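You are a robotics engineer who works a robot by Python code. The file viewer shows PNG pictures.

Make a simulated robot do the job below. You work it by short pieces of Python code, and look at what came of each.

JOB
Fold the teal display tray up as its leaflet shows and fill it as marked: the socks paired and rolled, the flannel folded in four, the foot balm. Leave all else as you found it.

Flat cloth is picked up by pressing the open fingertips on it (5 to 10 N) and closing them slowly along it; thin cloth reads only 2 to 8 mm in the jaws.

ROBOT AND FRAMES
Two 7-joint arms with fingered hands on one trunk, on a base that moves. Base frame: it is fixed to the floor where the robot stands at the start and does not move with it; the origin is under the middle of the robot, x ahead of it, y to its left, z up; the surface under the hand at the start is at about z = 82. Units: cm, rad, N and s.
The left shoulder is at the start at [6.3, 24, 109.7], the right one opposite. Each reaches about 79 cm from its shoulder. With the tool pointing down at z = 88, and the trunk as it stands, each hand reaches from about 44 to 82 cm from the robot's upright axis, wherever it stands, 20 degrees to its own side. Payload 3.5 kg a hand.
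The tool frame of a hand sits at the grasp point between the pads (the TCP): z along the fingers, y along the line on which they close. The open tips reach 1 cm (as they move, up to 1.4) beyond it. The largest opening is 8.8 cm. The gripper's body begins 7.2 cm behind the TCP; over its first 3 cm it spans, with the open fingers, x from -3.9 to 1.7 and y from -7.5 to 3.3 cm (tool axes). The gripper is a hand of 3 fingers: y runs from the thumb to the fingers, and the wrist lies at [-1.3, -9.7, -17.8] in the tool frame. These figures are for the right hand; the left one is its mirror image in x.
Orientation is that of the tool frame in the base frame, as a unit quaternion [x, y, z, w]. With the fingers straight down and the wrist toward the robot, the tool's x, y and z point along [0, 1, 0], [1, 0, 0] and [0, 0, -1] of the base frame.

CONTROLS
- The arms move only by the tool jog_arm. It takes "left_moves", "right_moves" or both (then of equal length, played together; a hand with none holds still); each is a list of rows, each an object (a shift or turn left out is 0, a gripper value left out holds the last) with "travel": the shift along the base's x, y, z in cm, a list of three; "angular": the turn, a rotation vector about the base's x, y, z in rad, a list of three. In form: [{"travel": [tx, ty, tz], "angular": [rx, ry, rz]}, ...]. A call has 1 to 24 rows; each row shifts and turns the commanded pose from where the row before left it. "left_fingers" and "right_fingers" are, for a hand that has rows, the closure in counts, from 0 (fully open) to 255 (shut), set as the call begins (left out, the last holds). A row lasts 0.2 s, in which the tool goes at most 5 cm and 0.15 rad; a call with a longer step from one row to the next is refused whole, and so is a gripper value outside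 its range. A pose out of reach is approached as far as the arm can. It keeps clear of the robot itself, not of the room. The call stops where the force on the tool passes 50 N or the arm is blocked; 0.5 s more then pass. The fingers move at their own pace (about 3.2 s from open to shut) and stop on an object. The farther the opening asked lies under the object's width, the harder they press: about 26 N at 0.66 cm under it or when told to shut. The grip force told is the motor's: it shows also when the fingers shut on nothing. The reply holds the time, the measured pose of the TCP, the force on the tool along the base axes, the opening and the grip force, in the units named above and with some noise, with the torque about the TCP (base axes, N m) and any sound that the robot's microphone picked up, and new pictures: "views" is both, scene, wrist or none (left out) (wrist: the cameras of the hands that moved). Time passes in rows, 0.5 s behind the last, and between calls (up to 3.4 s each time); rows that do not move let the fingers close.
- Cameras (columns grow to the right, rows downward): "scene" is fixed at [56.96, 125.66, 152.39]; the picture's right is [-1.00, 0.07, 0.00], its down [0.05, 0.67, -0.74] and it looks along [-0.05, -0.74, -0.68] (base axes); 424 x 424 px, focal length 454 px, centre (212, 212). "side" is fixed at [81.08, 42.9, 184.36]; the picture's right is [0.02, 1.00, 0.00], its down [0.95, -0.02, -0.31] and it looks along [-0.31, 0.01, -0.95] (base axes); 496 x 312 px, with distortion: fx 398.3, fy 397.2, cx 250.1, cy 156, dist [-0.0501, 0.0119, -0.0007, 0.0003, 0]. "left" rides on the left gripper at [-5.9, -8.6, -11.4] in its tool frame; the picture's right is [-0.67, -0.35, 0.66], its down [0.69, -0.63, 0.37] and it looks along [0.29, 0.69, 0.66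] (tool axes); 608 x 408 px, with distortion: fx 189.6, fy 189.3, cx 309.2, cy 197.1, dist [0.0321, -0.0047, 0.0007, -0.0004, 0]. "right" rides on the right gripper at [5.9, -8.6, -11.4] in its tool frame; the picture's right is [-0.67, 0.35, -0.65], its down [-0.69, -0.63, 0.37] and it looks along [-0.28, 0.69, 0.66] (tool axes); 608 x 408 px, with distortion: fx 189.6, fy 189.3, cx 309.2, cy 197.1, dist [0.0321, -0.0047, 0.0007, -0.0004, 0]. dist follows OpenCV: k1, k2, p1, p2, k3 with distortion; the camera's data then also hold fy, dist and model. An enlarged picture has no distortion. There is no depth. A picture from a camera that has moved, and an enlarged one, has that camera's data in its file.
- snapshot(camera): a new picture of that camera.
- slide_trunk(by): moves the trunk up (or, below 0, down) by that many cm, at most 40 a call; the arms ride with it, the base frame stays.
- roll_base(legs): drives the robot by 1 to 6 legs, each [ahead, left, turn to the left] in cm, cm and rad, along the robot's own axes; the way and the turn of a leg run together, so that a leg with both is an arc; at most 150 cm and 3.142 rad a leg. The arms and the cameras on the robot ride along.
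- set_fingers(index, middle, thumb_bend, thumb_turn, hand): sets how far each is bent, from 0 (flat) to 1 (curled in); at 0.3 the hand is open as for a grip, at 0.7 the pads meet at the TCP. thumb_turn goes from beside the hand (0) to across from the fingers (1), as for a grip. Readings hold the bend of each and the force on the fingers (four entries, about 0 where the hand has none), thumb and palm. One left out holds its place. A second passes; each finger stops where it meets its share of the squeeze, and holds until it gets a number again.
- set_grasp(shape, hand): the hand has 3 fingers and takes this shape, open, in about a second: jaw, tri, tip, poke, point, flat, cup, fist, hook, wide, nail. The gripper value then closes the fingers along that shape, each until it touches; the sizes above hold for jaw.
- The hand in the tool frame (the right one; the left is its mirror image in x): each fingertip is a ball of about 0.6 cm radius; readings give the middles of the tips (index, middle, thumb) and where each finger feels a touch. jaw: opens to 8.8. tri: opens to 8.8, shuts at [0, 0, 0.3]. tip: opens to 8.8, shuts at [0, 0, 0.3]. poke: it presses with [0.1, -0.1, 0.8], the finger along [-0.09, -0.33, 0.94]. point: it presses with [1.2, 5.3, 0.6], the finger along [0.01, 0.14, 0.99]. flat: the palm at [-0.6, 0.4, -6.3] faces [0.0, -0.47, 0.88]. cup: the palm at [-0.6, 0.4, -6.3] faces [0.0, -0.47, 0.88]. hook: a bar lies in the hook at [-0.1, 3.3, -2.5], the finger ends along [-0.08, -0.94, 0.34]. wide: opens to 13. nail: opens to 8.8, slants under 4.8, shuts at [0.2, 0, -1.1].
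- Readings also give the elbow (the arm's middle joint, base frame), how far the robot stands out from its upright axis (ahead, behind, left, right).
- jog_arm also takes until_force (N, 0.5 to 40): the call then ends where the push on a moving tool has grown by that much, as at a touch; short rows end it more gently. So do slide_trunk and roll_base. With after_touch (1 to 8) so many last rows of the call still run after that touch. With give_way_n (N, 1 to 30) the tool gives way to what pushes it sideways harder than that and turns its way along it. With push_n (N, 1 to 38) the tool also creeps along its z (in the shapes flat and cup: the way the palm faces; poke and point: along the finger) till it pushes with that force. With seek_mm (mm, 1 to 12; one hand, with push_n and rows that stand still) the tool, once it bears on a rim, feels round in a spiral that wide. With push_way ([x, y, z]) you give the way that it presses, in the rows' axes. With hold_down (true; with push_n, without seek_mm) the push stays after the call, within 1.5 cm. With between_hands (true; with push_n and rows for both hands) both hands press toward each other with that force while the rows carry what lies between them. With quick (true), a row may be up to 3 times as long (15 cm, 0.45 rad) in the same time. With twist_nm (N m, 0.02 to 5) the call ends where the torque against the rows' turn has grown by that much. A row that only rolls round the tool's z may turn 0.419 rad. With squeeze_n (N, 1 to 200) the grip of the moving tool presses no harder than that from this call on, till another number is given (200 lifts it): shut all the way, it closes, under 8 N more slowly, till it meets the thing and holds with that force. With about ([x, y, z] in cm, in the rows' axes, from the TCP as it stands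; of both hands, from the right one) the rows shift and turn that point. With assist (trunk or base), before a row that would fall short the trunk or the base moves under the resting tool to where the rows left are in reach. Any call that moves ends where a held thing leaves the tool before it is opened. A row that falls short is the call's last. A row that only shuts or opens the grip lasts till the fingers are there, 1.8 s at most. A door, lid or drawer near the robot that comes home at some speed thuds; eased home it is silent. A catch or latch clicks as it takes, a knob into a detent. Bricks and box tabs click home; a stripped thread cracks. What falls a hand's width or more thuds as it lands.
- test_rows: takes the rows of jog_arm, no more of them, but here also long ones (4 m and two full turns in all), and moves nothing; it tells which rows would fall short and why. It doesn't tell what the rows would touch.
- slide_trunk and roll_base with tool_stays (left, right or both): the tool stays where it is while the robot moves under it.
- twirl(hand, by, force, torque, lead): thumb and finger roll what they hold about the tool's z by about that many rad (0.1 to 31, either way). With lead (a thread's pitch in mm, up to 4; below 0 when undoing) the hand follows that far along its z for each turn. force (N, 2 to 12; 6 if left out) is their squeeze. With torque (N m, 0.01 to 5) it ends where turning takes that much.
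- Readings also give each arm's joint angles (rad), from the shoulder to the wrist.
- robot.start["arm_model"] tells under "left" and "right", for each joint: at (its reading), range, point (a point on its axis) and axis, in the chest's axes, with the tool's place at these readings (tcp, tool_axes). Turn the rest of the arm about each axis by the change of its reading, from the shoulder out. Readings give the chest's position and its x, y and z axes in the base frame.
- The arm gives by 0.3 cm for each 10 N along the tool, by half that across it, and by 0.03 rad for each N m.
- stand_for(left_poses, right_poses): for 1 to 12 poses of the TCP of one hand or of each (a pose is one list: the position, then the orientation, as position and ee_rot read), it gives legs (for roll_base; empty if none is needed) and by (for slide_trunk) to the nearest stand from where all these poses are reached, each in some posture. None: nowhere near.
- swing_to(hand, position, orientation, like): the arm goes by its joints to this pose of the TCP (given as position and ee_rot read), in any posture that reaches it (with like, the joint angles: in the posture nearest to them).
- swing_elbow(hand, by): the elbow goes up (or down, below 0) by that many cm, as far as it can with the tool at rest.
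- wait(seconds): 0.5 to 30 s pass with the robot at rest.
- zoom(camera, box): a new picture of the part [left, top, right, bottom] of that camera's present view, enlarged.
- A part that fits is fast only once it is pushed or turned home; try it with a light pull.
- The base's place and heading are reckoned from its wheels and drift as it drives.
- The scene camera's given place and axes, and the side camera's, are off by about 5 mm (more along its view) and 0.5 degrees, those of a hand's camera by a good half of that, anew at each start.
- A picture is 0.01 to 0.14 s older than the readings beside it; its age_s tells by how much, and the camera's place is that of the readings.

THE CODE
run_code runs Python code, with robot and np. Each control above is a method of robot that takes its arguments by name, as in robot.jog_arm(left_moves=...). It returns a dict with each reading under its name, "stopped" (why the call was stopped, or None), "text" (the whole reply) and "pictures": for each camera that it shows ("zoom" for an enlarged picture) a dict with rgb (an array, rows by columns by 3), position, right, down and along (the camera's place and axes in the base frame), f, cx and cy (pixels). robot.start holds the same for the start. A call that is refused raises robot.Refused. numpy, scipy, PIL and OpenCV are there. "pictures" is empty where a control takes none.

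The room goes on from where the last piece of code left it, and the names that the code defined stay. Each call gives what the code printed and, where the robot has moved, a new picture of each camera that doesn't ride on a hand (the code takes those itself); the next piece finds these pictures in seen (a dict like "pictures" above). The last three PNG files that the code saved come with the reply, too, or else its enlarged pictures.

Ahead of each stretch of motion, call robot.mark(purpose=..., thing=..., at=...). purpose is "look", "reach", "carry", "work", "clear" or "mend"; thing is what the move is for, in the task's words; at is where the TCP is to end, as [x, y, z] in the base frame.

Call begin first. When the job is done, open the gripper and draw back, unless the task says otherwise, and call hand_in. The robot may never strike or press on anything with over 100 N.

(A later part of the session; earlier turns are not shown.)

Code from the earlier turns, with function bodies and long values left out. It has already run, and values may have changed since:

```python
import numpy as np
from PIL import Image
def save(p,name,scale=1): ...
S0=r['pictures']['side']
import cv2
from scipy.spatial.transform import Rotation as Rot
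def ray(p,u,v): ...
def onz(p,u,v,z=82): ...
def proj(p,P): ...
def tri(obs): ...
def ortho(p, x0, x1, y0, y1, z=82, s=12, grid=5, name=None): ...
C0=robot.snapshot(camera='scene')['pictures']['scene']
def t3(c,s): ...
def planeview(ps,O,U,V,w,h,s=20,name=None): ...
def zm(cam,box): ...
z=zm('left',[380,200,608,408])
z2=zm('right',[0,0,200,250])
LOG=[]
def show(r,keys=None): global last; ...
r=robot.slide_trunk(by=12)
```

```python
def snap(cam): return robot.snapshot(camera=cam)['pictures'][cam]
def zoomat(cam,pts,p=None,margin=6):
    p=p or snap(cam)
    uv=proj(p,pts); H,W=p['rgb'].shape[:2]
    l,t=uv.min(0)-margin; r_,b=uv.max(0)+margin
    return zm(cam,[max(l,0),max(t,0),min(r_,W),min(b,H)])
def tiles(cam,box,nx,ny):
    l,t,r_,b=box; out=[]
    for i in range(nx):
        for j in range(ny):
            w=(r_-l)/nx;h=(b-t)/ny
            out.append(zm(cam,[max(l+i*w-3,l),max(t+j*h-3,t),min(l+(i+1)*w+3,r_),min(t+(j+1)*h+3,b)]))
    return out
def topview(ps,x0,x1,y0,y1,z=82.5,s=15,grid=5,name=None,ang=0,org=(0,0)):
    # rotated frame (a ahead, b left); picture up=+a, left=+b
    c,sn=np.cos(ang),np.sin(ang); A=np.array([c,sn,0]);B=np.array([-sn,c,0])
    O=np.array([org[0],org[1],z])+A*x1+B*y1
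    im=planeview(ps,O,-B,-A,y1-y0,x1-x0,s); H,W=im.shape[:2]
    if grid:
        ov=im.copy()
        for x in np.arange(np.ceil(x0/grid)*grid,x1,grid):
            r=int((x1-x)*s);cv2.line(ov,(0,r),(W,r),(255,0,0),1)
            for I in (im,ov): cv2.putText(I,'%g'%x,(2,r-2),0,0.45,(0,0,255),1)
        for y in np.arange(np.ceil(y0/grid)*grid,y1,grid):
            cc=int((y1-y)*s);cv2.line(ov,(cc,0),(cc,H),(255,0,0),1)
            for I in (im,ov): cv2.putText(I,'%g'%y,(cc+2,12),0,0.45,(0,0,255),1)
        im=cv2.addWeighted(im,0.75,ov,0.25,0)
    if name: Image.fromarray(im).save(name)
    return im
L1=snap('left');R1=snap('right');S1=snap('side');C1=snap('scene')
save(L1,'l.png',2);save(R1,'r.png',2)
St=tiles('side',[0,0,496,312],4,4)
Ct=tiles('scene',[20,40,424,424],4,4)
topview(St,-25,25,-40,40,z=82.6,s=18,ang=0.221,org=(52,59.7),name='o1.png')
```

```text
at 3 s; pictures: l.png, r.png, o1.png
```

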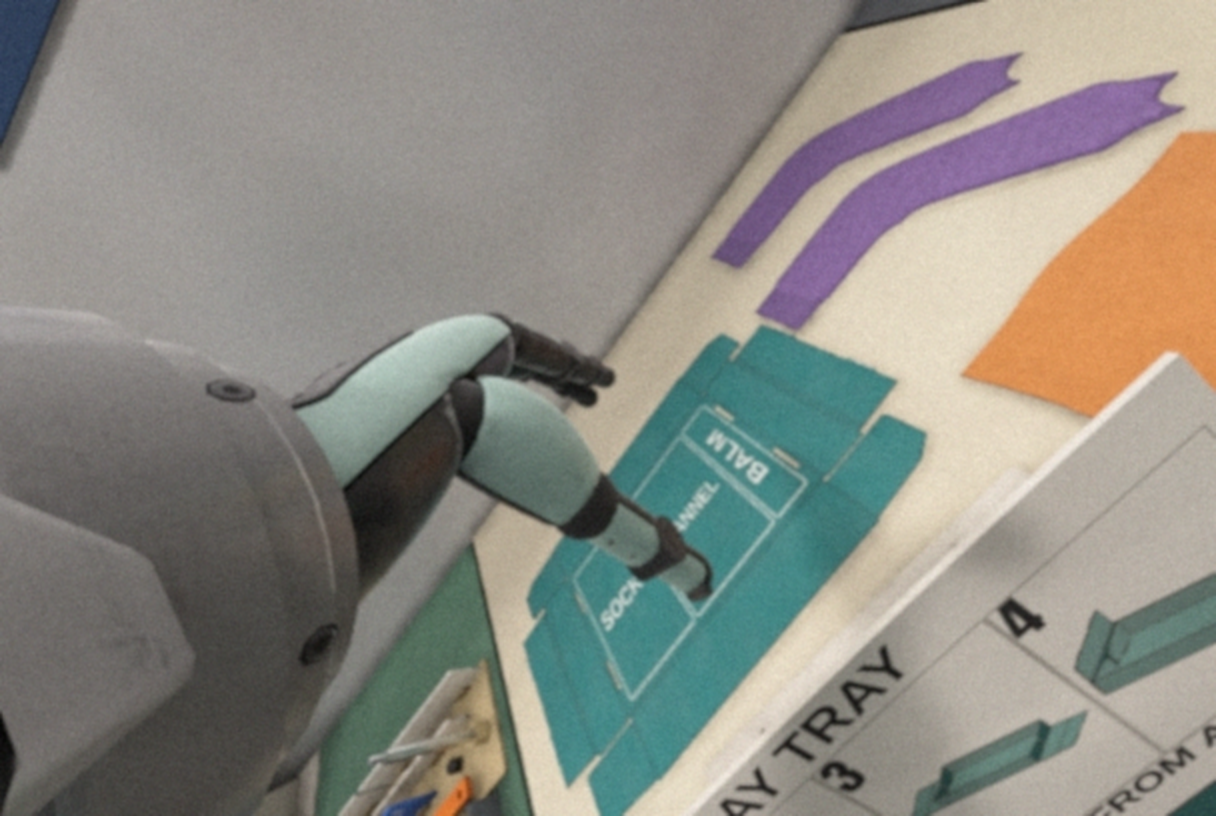

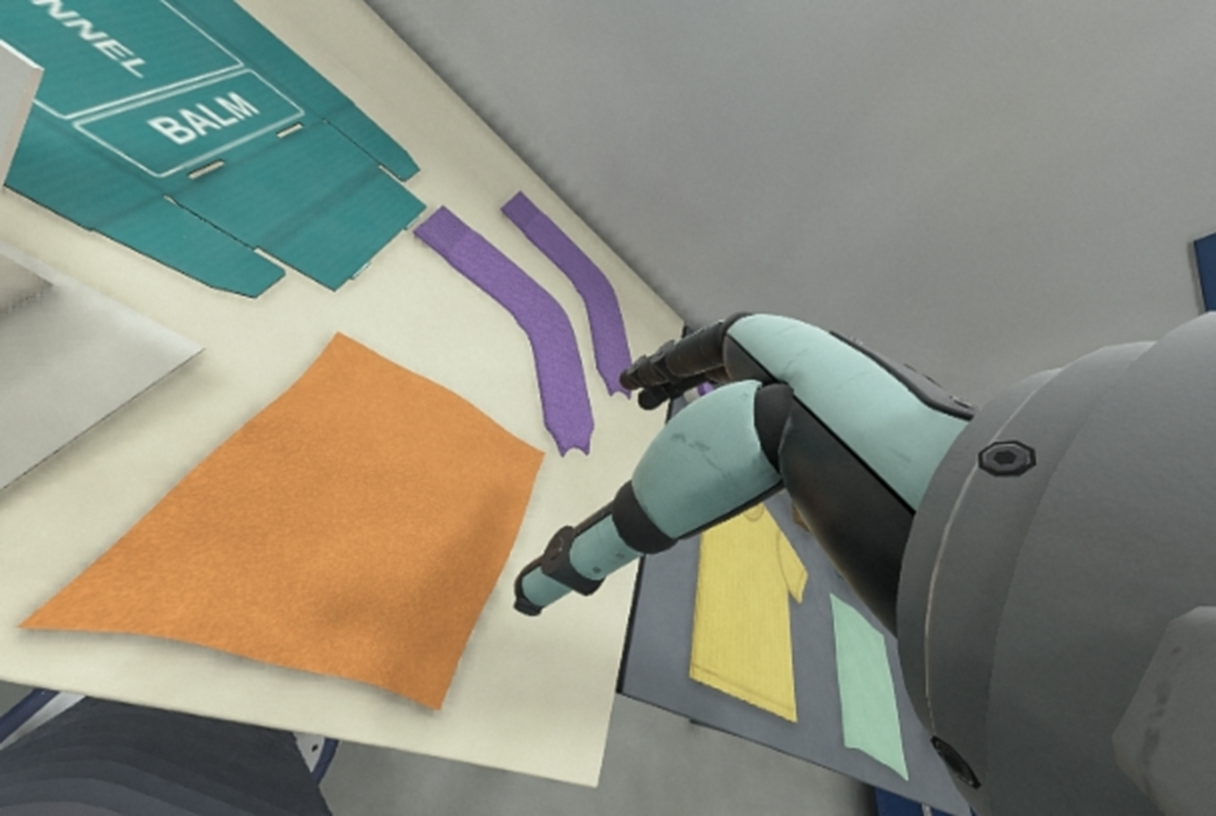

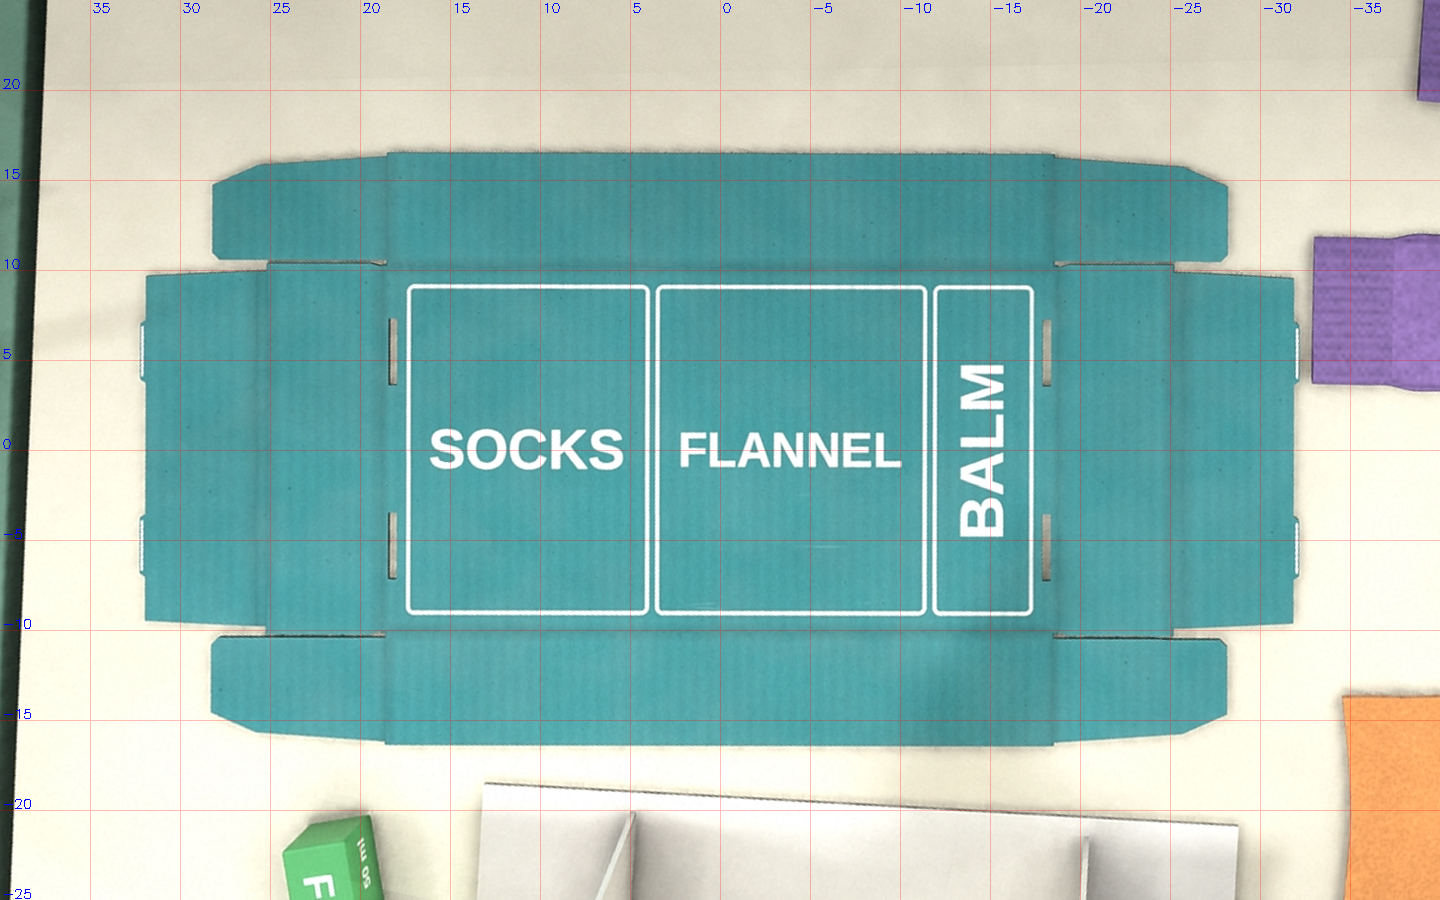

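```python
L1t=tiles('left',[240,140,500,408],2,3)
R1t=tiles('right',[0,0,240,160],2,2)
topview(L1t,-25,25,-40,40,z=82.6,s=18,ang=0.221,org=(52,59.7),name='o1.png')
topview(R1t,-25,25,-40,40,z=82.6,s=18,ang=0.221,org=(52,59.7),name='o2.png')
robot.mark(purpose='look',thing='leaflet',at=[13,64,117])
r=robot.roll_base(legs=[[-17,18,0.18]]); show(r); print(r['robot x, y, heading'])
L2=snap('left');R2=snap('right')
Image.fromarray(np.vstack([cv2.resize(L2['rgb'],None,fx=1.5,fy=1.5),cv2.resize(R2['rgb'],None,fx=1.5,fy=1.5)])).save('lr.png')
```

```text
t 5.4 stopped None
  left [12.72, 64.97, 117.55] [0.642, 0.767, -0.001, 0.001] F [1.5, 1.2, -2.1] w 8.76 gf 0.0 elb [-24.0, 70.5, 127.6]
  right [13.74, 28.02, 113.75] [0.642, 0.767, -0.001, 0.0] F [-0.8, -0.6, -1.5] w 8.76 gf 0.0 elb [12.8, 0.4, 144.5]
[-18.8, 16.61, 0.177]
at 5 s; pictures: scene, side, o1.png, o2.png, lr.png
```

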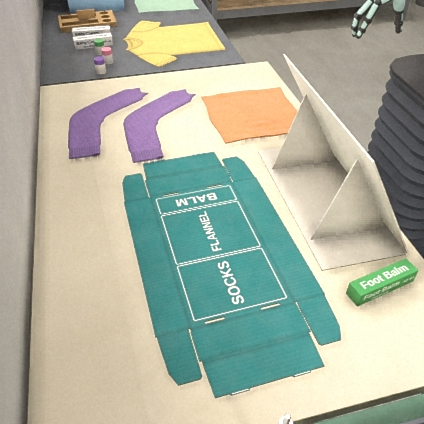

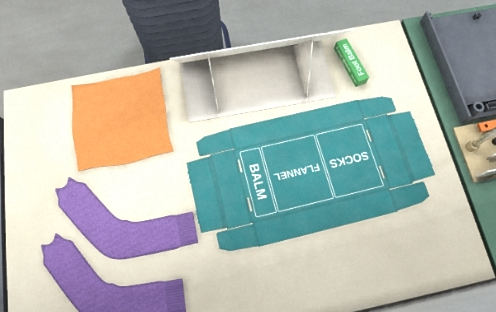

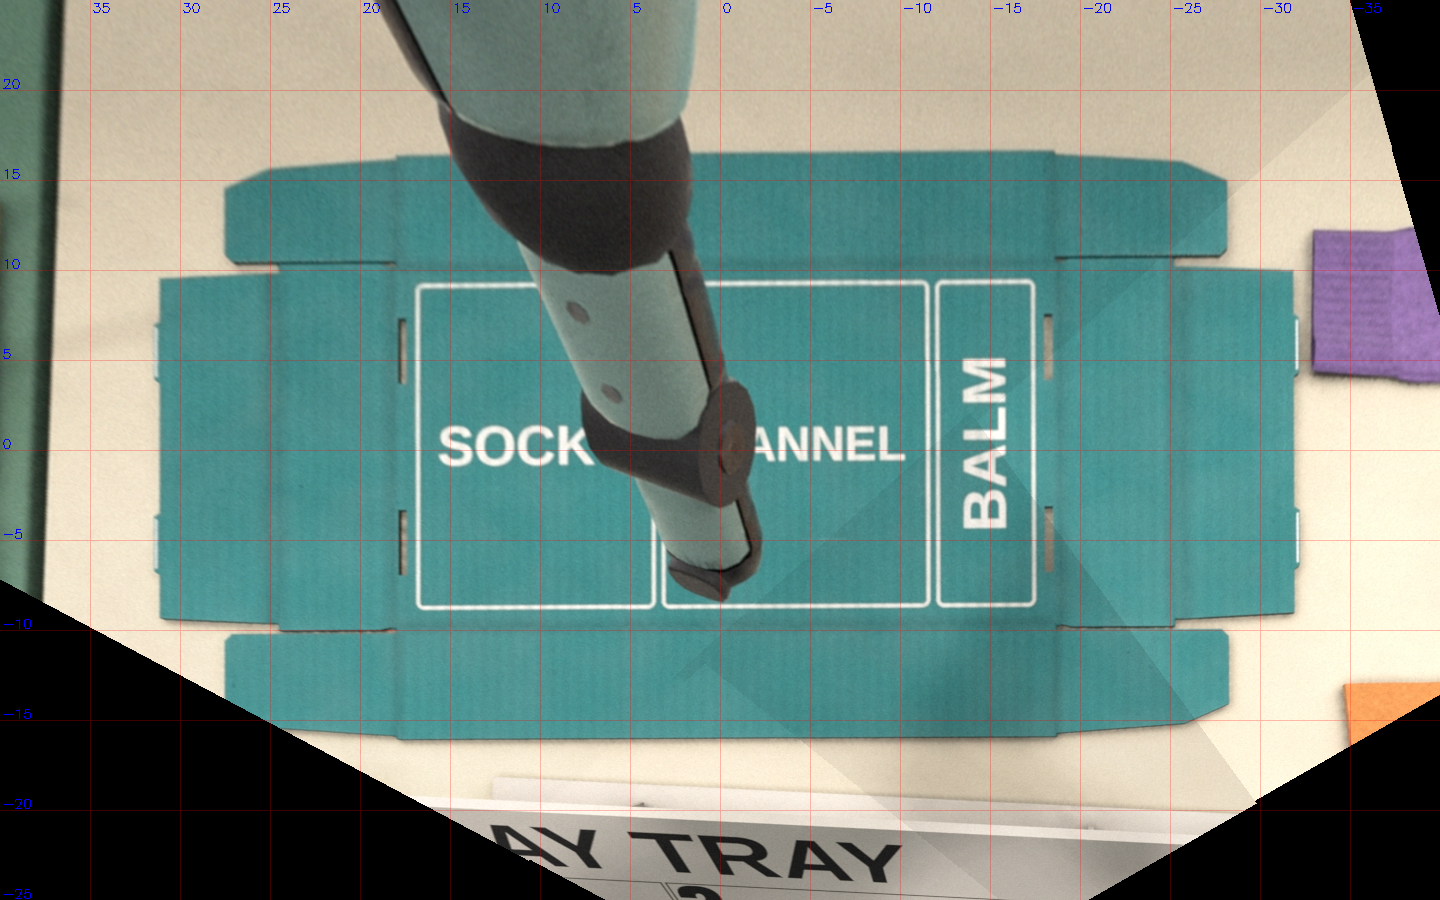

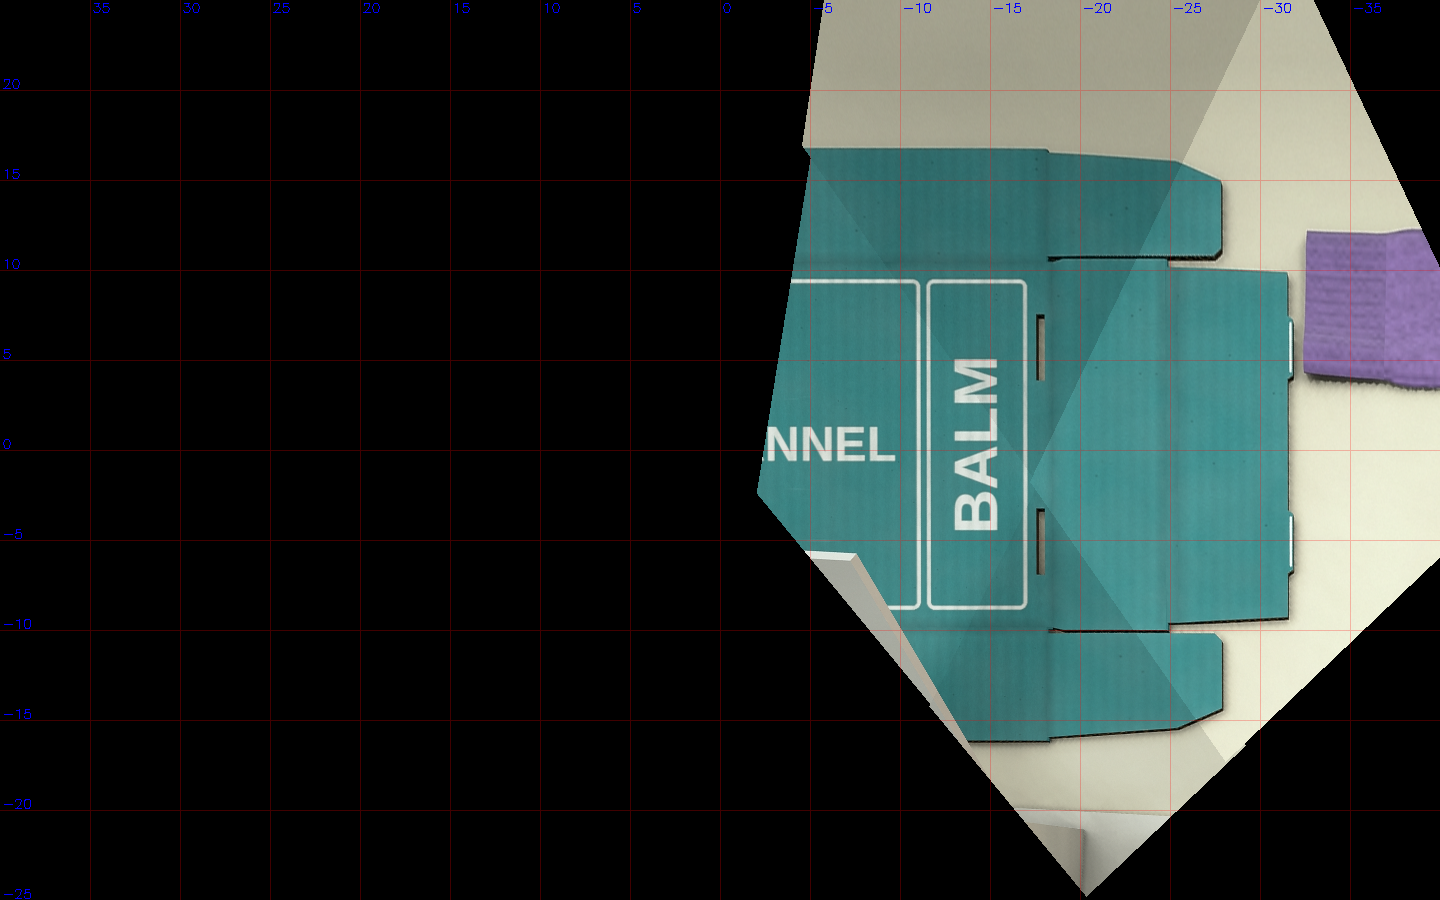

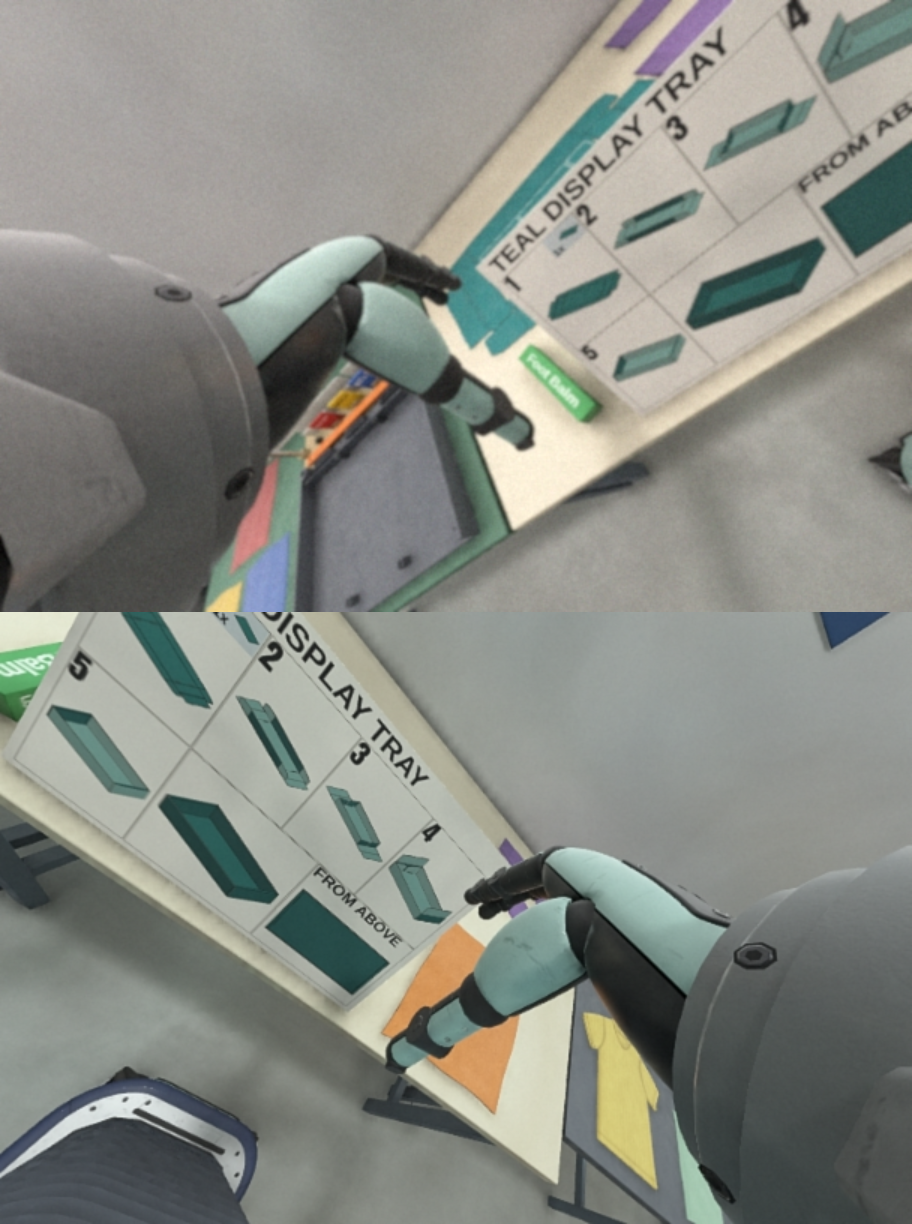

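```python
L2t=tiles('left',[310,0,608,290],3,3)
R2t=tiles('right',[0,0,330,280],3,3)
TL=np.array([26.47,67.42,108.4]);TR=np.array([33.81,26.46,108.6]);BL=np.array([12.26,65.0,82.5])
U=(TR-TL)/np.linalg.norm(TR-TL);V=BL-TL;V-=U*(V@U);V/=np.linalg.norm(V)
a=planeview(L2t,TL-2*U-2*V,U,V,46,34,s=32,name='a.png')
b=planeview(R2t,TL-2*U-2*V,U,V,46,34,s=32,name='b.png')
```

```text
at 5 s; pictures: a.png, b.png
```

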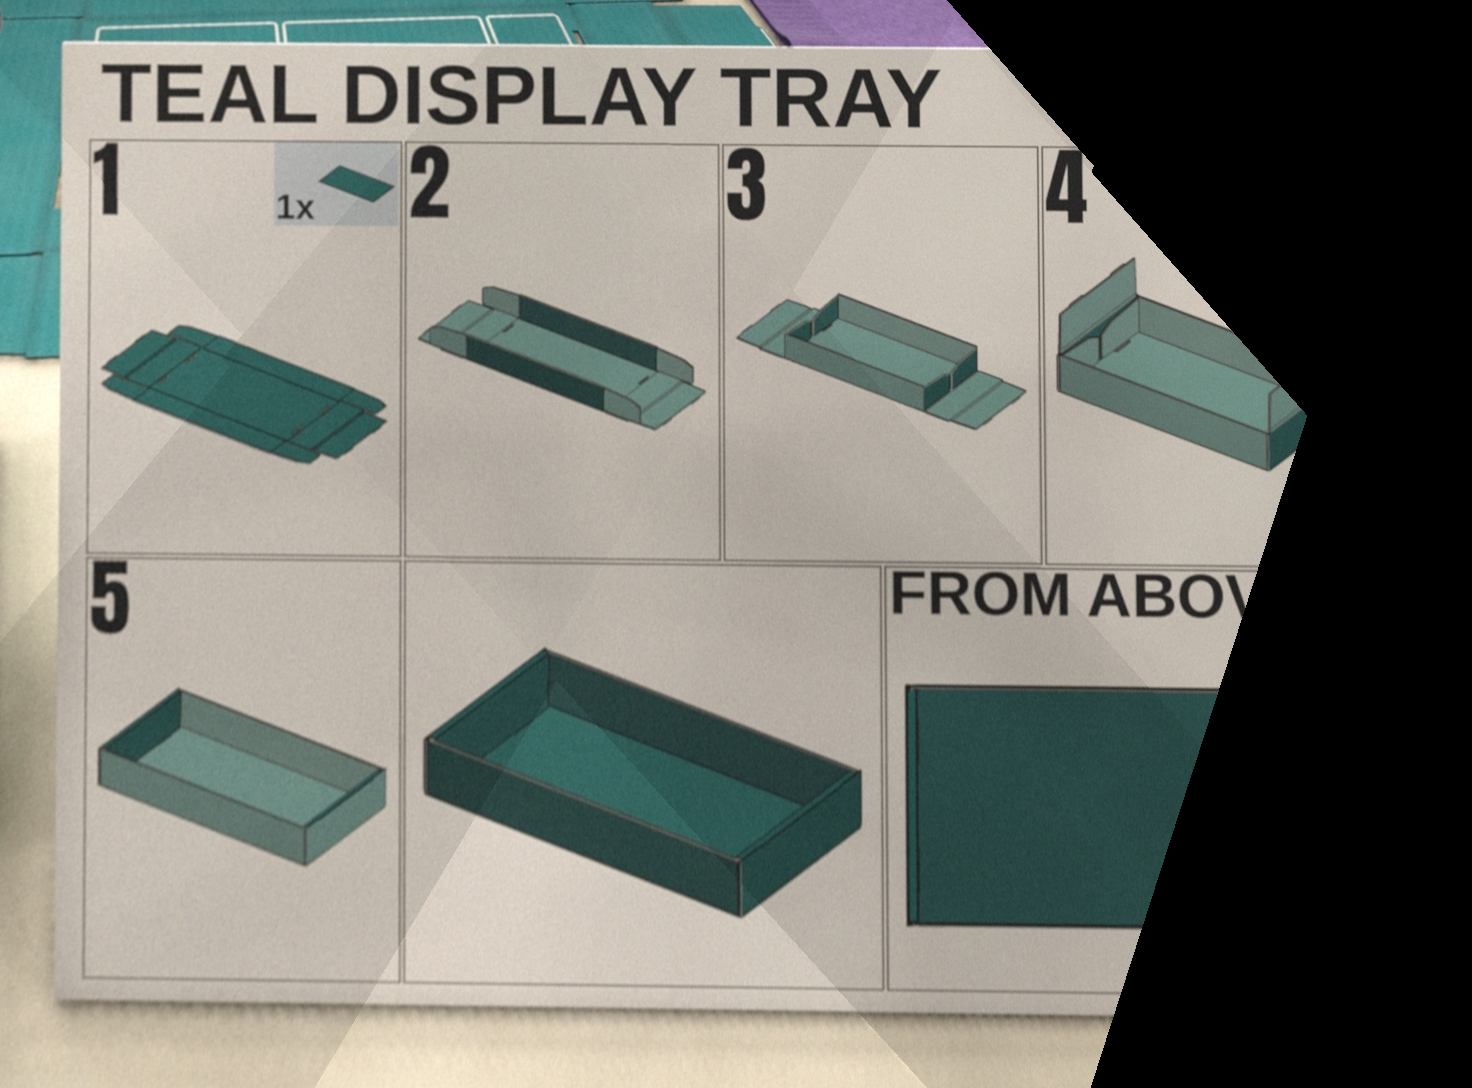

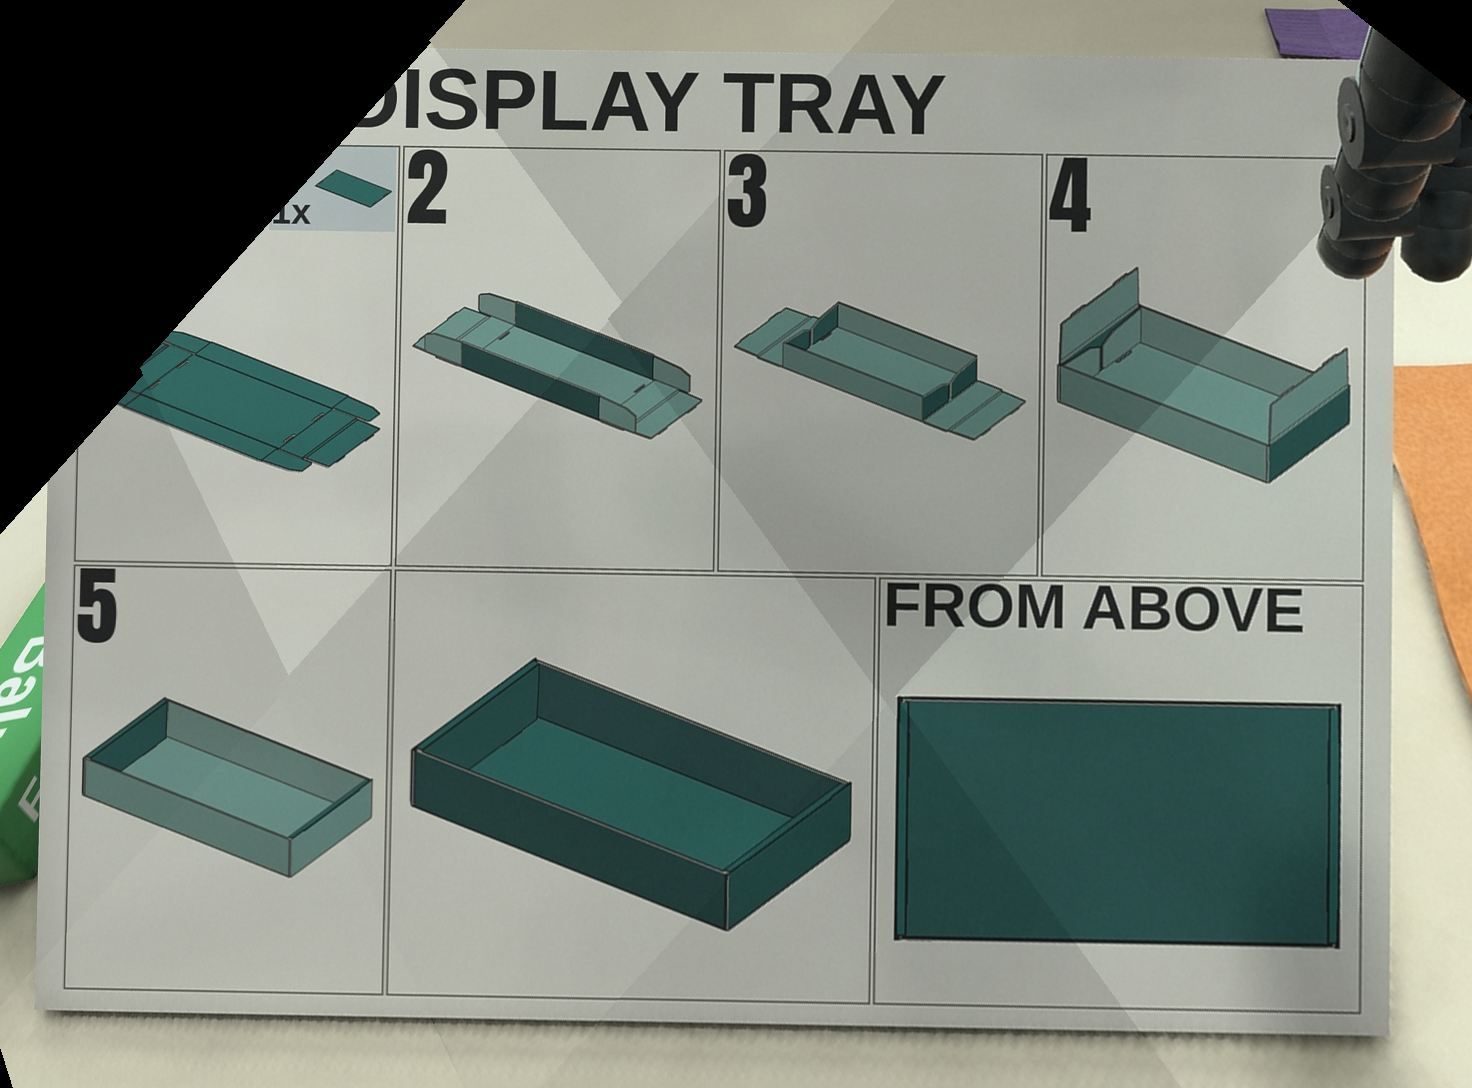

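```python
ANG=0.221; ORG=np.array([52,59.7,0.]); RT=Rot.from_euler('z',ANG)
def T2B(p): return RT.apply(np.array(p,float))+ORG
def B2T(p): return RT.inv().apply(np.array(p,float)-ORG)
im=topview(Ct+St,-50,45,-90,50,z=82.4,s=10,ang=ANG,org=ORG,name='o1.png')
a=topview([R2],-100,0,-100,50,z=3,s=5,grid=10,ang=ANG,org=ORG)
b=topview([L2],-100,0,-100,50,z=3,s=5,grid=10,ang=ANG,org=ORG)
Image.fromarray(np.hstack([a,b])).save('o2.png')
print(B2T([-18.8,16.61,0]))
z=zm('side',[100,0,260,100]);save(z,'z1.png',2)
t=robot.test_rows(left_moves=[{'travel':[20,0,-10]},{'travel':[30,0,-10]}]);print(t)
```

```text
[-78.52 -26.52   0.  ]
{'stopped': None, 'text': 'left hand would fall short: row 2 (row 2: the arm is stretched; short by 17.6 cm and 0.0 rad; no clear posture reaches the last pose from here; it does with the base 20.0 cm ahead and 0.0 to the left and the trunk moved by -15.0; with assist the robot looks for a place from which the rows are in reach)\nleft fingertips at the last pose, as now bent (base frame): [[67.6, 65.1, 97.5], [67.5, 66.5, 97.4], [57.8, 63.9, 97.6]]', 'left hand would fall short': 'row 2 (row 2: the arm is stretched; short by 17.6 cm and 0.0 rad; no clear posture reaches the last pose from here; it does with the base 20.0 cm ahead and 0.0 to the left and the trunk moved by -15.0; with assist the robot looks for a place from which the rows are in reach)', 'left fingertips at the last pose, as now bent (base frame)': [[67.6, 65.1, 97.5], [67.5, 66.5, 97.4], [57.8, 63.9, 97.6]], 'pictures': {}}
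at 5 s; pictures: scene, side, o1.png, o2.png, z1.png
```

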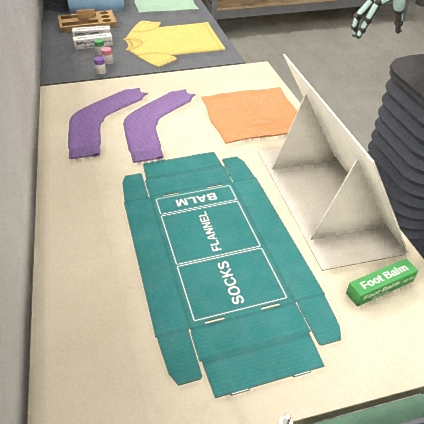

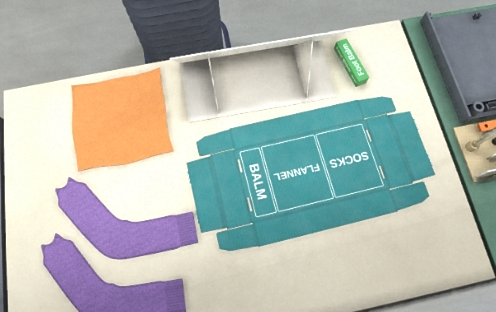

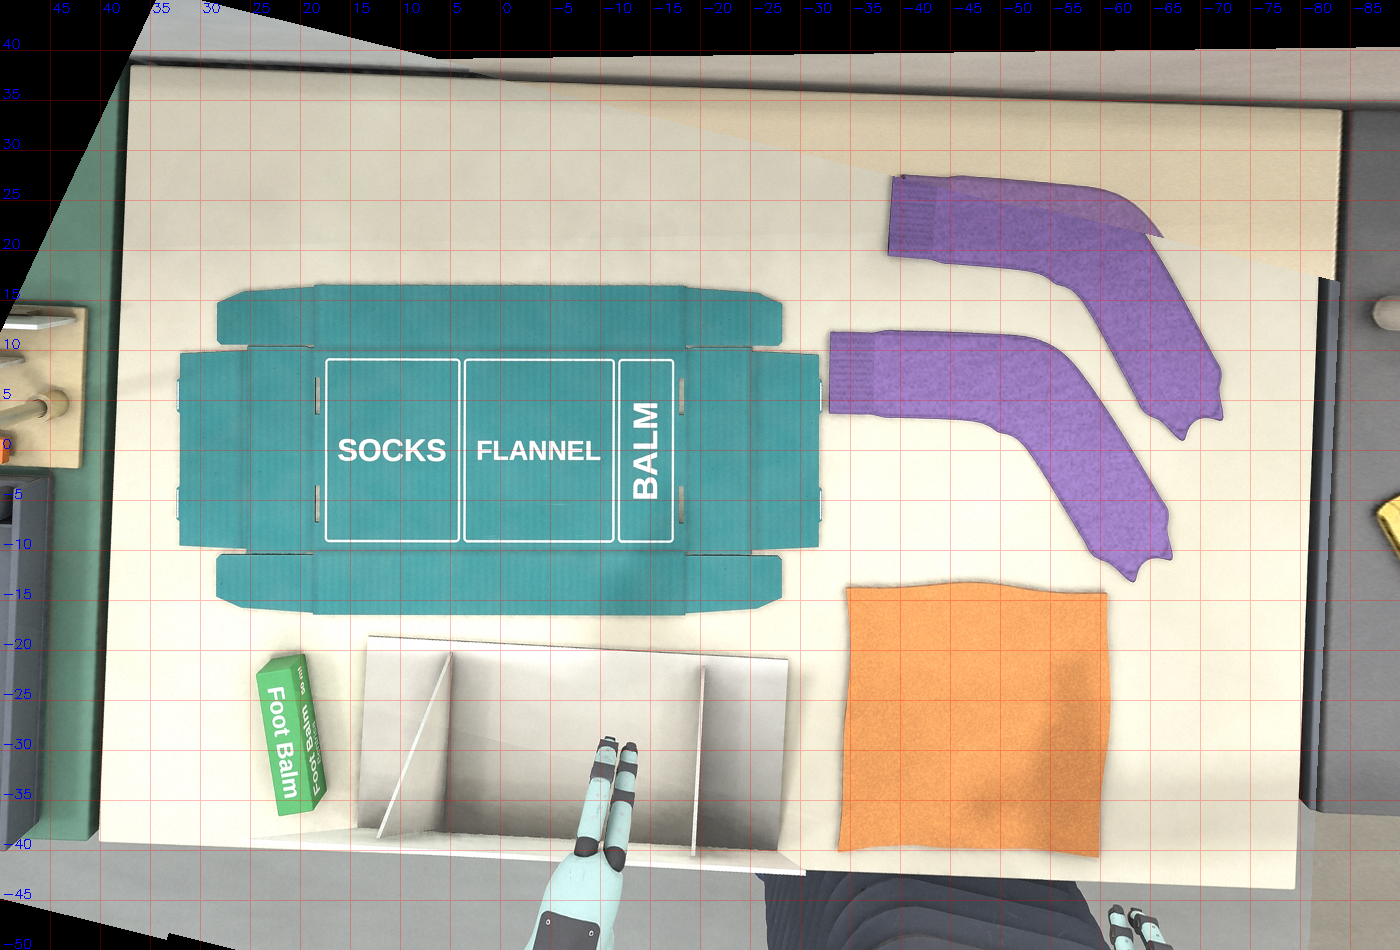

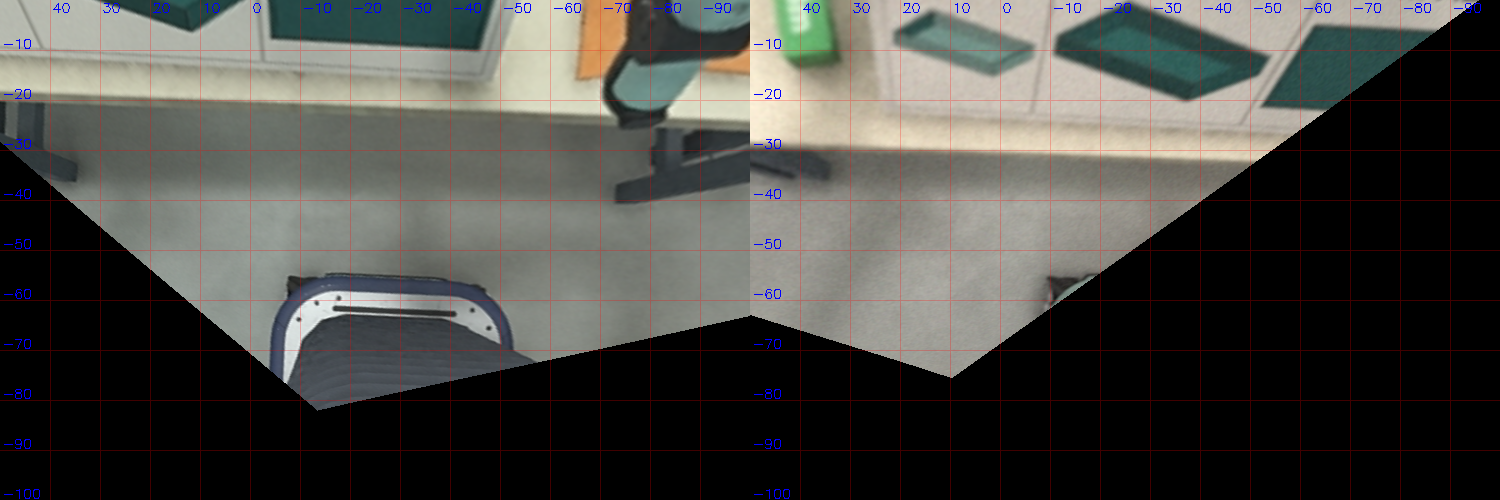

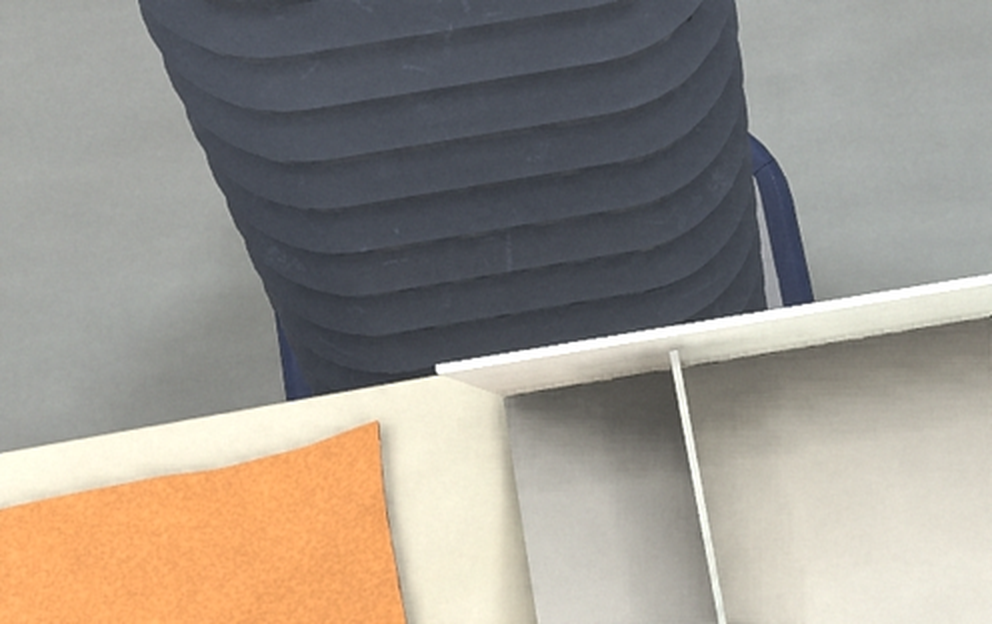

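```python
from scipy.optimize import least_squares
AM=robot.start['arm_model']
def rotm(ax,a):
    x,y,z=ax;K=np.array([[0,-z,y],[z,0,-x],[-y,x,0]]);return np.eye(3)+np.sin(a)*K+(1-np.cos(a))*K@K
MD={}
for h in AM:
    m=AM[h];ax=np.array(m['axis']);ax/=np.linalg.norm(ax,axis=1,keepdims=True)
    MD[h]=dict(at=np.array(m['at']),rng=np.array(m['range']),pt=np.array(m['point']),ax=ax,tcp=np.array(m['tcp']),R=Rot.from_matrix(np.array(m['tool_axes']).T).as_matrix())
def fk(h,q,ch):
    m=MD[h];R=ch[1].copy();t=ch[0].copy();P=[];A=[]
    for i in range(7):
        P.append(R@m['pt'][i]+t);A.append(R@m['ax'][i])
        Ri=rotm(m['ax'][i],q[i]-m['at'][i]);t=t+R@(m['pt'][i]-Ri@m['pt'][i]);R=R@Ri
    return R@m['tcp']+t,R@m['R'],np.array(P),np.array(A)
def chest(r): return (np.array(r['chest position'],float),np.array(r['chest axes'],float).T)
def chest_at(a,b,hd,h):
    # robot place in tray frame, heading in tray frame, trunk height
    p=max((17.95-h)*0.01117,0); Rz=Rot.from_euler('z',ANG+hd).as_matrix()
    o=T2B([a,b,0])+Rz@np.array([-3.0+30.5*np.sin(p),-0.1,80.2+h+30.5*np.cos(p)])
    return o,Rz@Rot.from_euler('y',p).as_matrix()
for r in (robot.start,LOG[1],LOG[2]):
    for h in ('left','right'):
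        p,R,P,A=fk(h,r[h+'_joint angles'],chest(r))
        print(h,p-np.array(r[h+'_position']),(Rot.from_matrix(R)*Rot.from_quat(r[h+'_ee_rot']).inv()).magnitude().round(3),P[3],r[h+'_elbow'])
print(P); print([np.linalg.norm(P[i+1]-P[i]).round(1) for i in range(6)])
print([(R.T@(x-p)).round(1) for x in P[4:]], [(R.T@x).round(2) for x in A[4:]])
print(chest_at(-78.52,-26.52,0.177-ANG,12),chest(LOG[2]))
def draw_arm(pic,r,scale):
    im=cv2.resize(pic['rgb'],None,fx=scale,fy=scale,interpolation=cv2.INTER_CUBIC)
    for h in ('left','right'):
        p,R,P,A=fk(h,r[h+'_joint angles'],chest(r)); pts=np.vstack([P,p]); uv=(proj(pic,pts)+.5)*scale
        for i in range(7): cv2.line(im,tuple(uv[i].astype(int)),tuple(uv[i+1].astype(int)),(255,0,0),1)
        for i in range(8):
            d=(pts[i]-pic['position'])@pic['along']; cv2.circle(im,tuple(uv[i].astype(int)),int(5*pic['f']/d*scale),(0,0,255),1)
    return im
Image.fromarray(draw_arm(C0,robot.start,3)).save('a.png')
# bellows top plate at the start
print(t3((1100,355),(440,170)))
```

```text
Traceback (most recent call last):
  File "code10", line 25, in <module>
    print(h,p-np.array(r[h+'_position']),(Rot.from_matrix(R)*Rot.from_quat(r[h+'_ee_rot']).inv()).magnitude().round(3),P[3],r[h+'_elbow'])
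                                         ^^^^^^^^^^^^^^^^^^^^^^^^^^^^^^^^^^^^^^^^^^^^^^^^^^^^^^^^^^^^^^^^^^^^^^^^^^
AttributeError: 'float' object has no attribute 'round'
at 5 s; pictures: none, as the robot has not moved
```

```python
for r in (robot.start,LOG[1],LOG[2]):
    for h in ('left','right'):
        p,R,P,A=fk(h,r[h+'_joint angles'],chest(r))
        print(h,p-np.array(r[h+'_position']),round((Rot.from_matrix(R)*Rot.from_quat(r[h+'_ee_rot']).inv()).magnitude(),3),P[3],r[h+'_elbow'])
print(P); print([round(float(np.linalg.norm(P[i+1]-P[i])),1) for i in range(6)])
print([(R.T@(x-p)).round(1) for x in P[4:]], [(R.T@x).round(2) for x in A[4:]])
print(chest_at(-78.52,-26.52,0.177-ANG,12),chest(LOG[2]))
def draw_arm(pic,r,scale):
    im=cv2.resize(pic['rgb'],None,fx=scale,fy=scale,interpolation=cv2.INTER_CUBIC)
    for h in ('left','right'):
        p,R,P,A=fk(h,r[h+'_joint angles'],chest(r)); pts=np.vstack([P,p]); uv=(proj(pic,pts)+.5)*scale
        I=lambda x:(int(x[0]),int(x[1]))
        for i in range(7): cv2.line(im,I(uv[i]),I(uv[i+1]),(255,0,0),1)
        for i in range(8):
            d=(pts[i]-pic['position'])@pic['along']; cv2.circle(im,I(uv[i]),int(5*pic['f']/d*scale),(0,0,255),1)
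    return im
Image.fromarray(draw_arm(C0,robot.start,3)).save('a.png')
Image.fromarray(draw_arm(S0,robot.start,3)).save('b.png')
for zz in (70,75,80,82,85): print(zz,onz(S0,330/3,195/3,zz),onz(C0,1040/3,355/3,zz))
```

```text
left [-0.25 -0.21  0.3 ] 0.003 [  4.14  54.16 108.47] [4.1, 54.2, 108.5]
right [-0.26 -0.17  0.23] 0.004 [ 35.18 -21.57 127.24] [35.2, -21.5, 127.2]
left [-0.28 -0.16  0.26] 0.003 [  4.03  53.84 127.5 ] [4.1, 53.8, 127.6]
right [-0.26 -0.16  0.2 ] 0.003 [ 28.   -21.53 144.44] [28.1, -21.6, 144.4]
left [-0.27 -0.23  0.23] 0.005 [-24.21  70.6  127.53] [-24.0, 70.5, 127.6]
right [-0.25 -0.18  0.17] 0.003 [ 12.52   0.53 144.55] [12.8, 0.4, 144.5]
[[-12.91   0.42 122.32]
 [-10.25  -4.95 125.41]
 [ -3.46  -4.16 131.31]
 [ 12.52   0.53 144.55]
 [ 11.16   9.47 141.34]
 [  4.18  24.85 131.7 ]
 [  7.44  25.44 127.31]]
[6.7, 9.0, 21.3, 9.6, 19.4, 5.5]
[array([-17.6,  -5.6, -27.4]), array([ -1.3,  -9.7, -17.8]), array([ -1.3,  -6.4, -13.4])] [array([ 0.84, -0.21,  0.5 ]), array([-0.05, -0.39,  0.92]), array([0. , 0.6, 0.8])]
(array([-19.74,  16.34, 122.63]), array([[ 0.98, -0.18,  0.07],
       [ 0.18,  0.98,  0.01],
       [-0.07,  0.  ,  1.  ]])) (array([-19.62,  17.  , 122.46]), array([[ 0.98, -0.17,  0.06],
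       [ 0.17,  0.98,  0.01],
       [-0.07, -0.  ,  1.  ]]))
70 [11.45 -1.69 70.  ] [ 0.88 -8.73 70.  ]
75 [14.49  0.26 75.  ] [ 4.29 -0.57 75.  ]
80 [17.54  2.21 80.  ] [ 7.69  7.58 80.  ]
82 [18.76  2.99 82.  ] [ 9.05 10.84 82.  ]
85 [20.58  4.16 85.  ] [11.09 15.74 85.  ]
at 5 s; pictures: a.png, b.png
```

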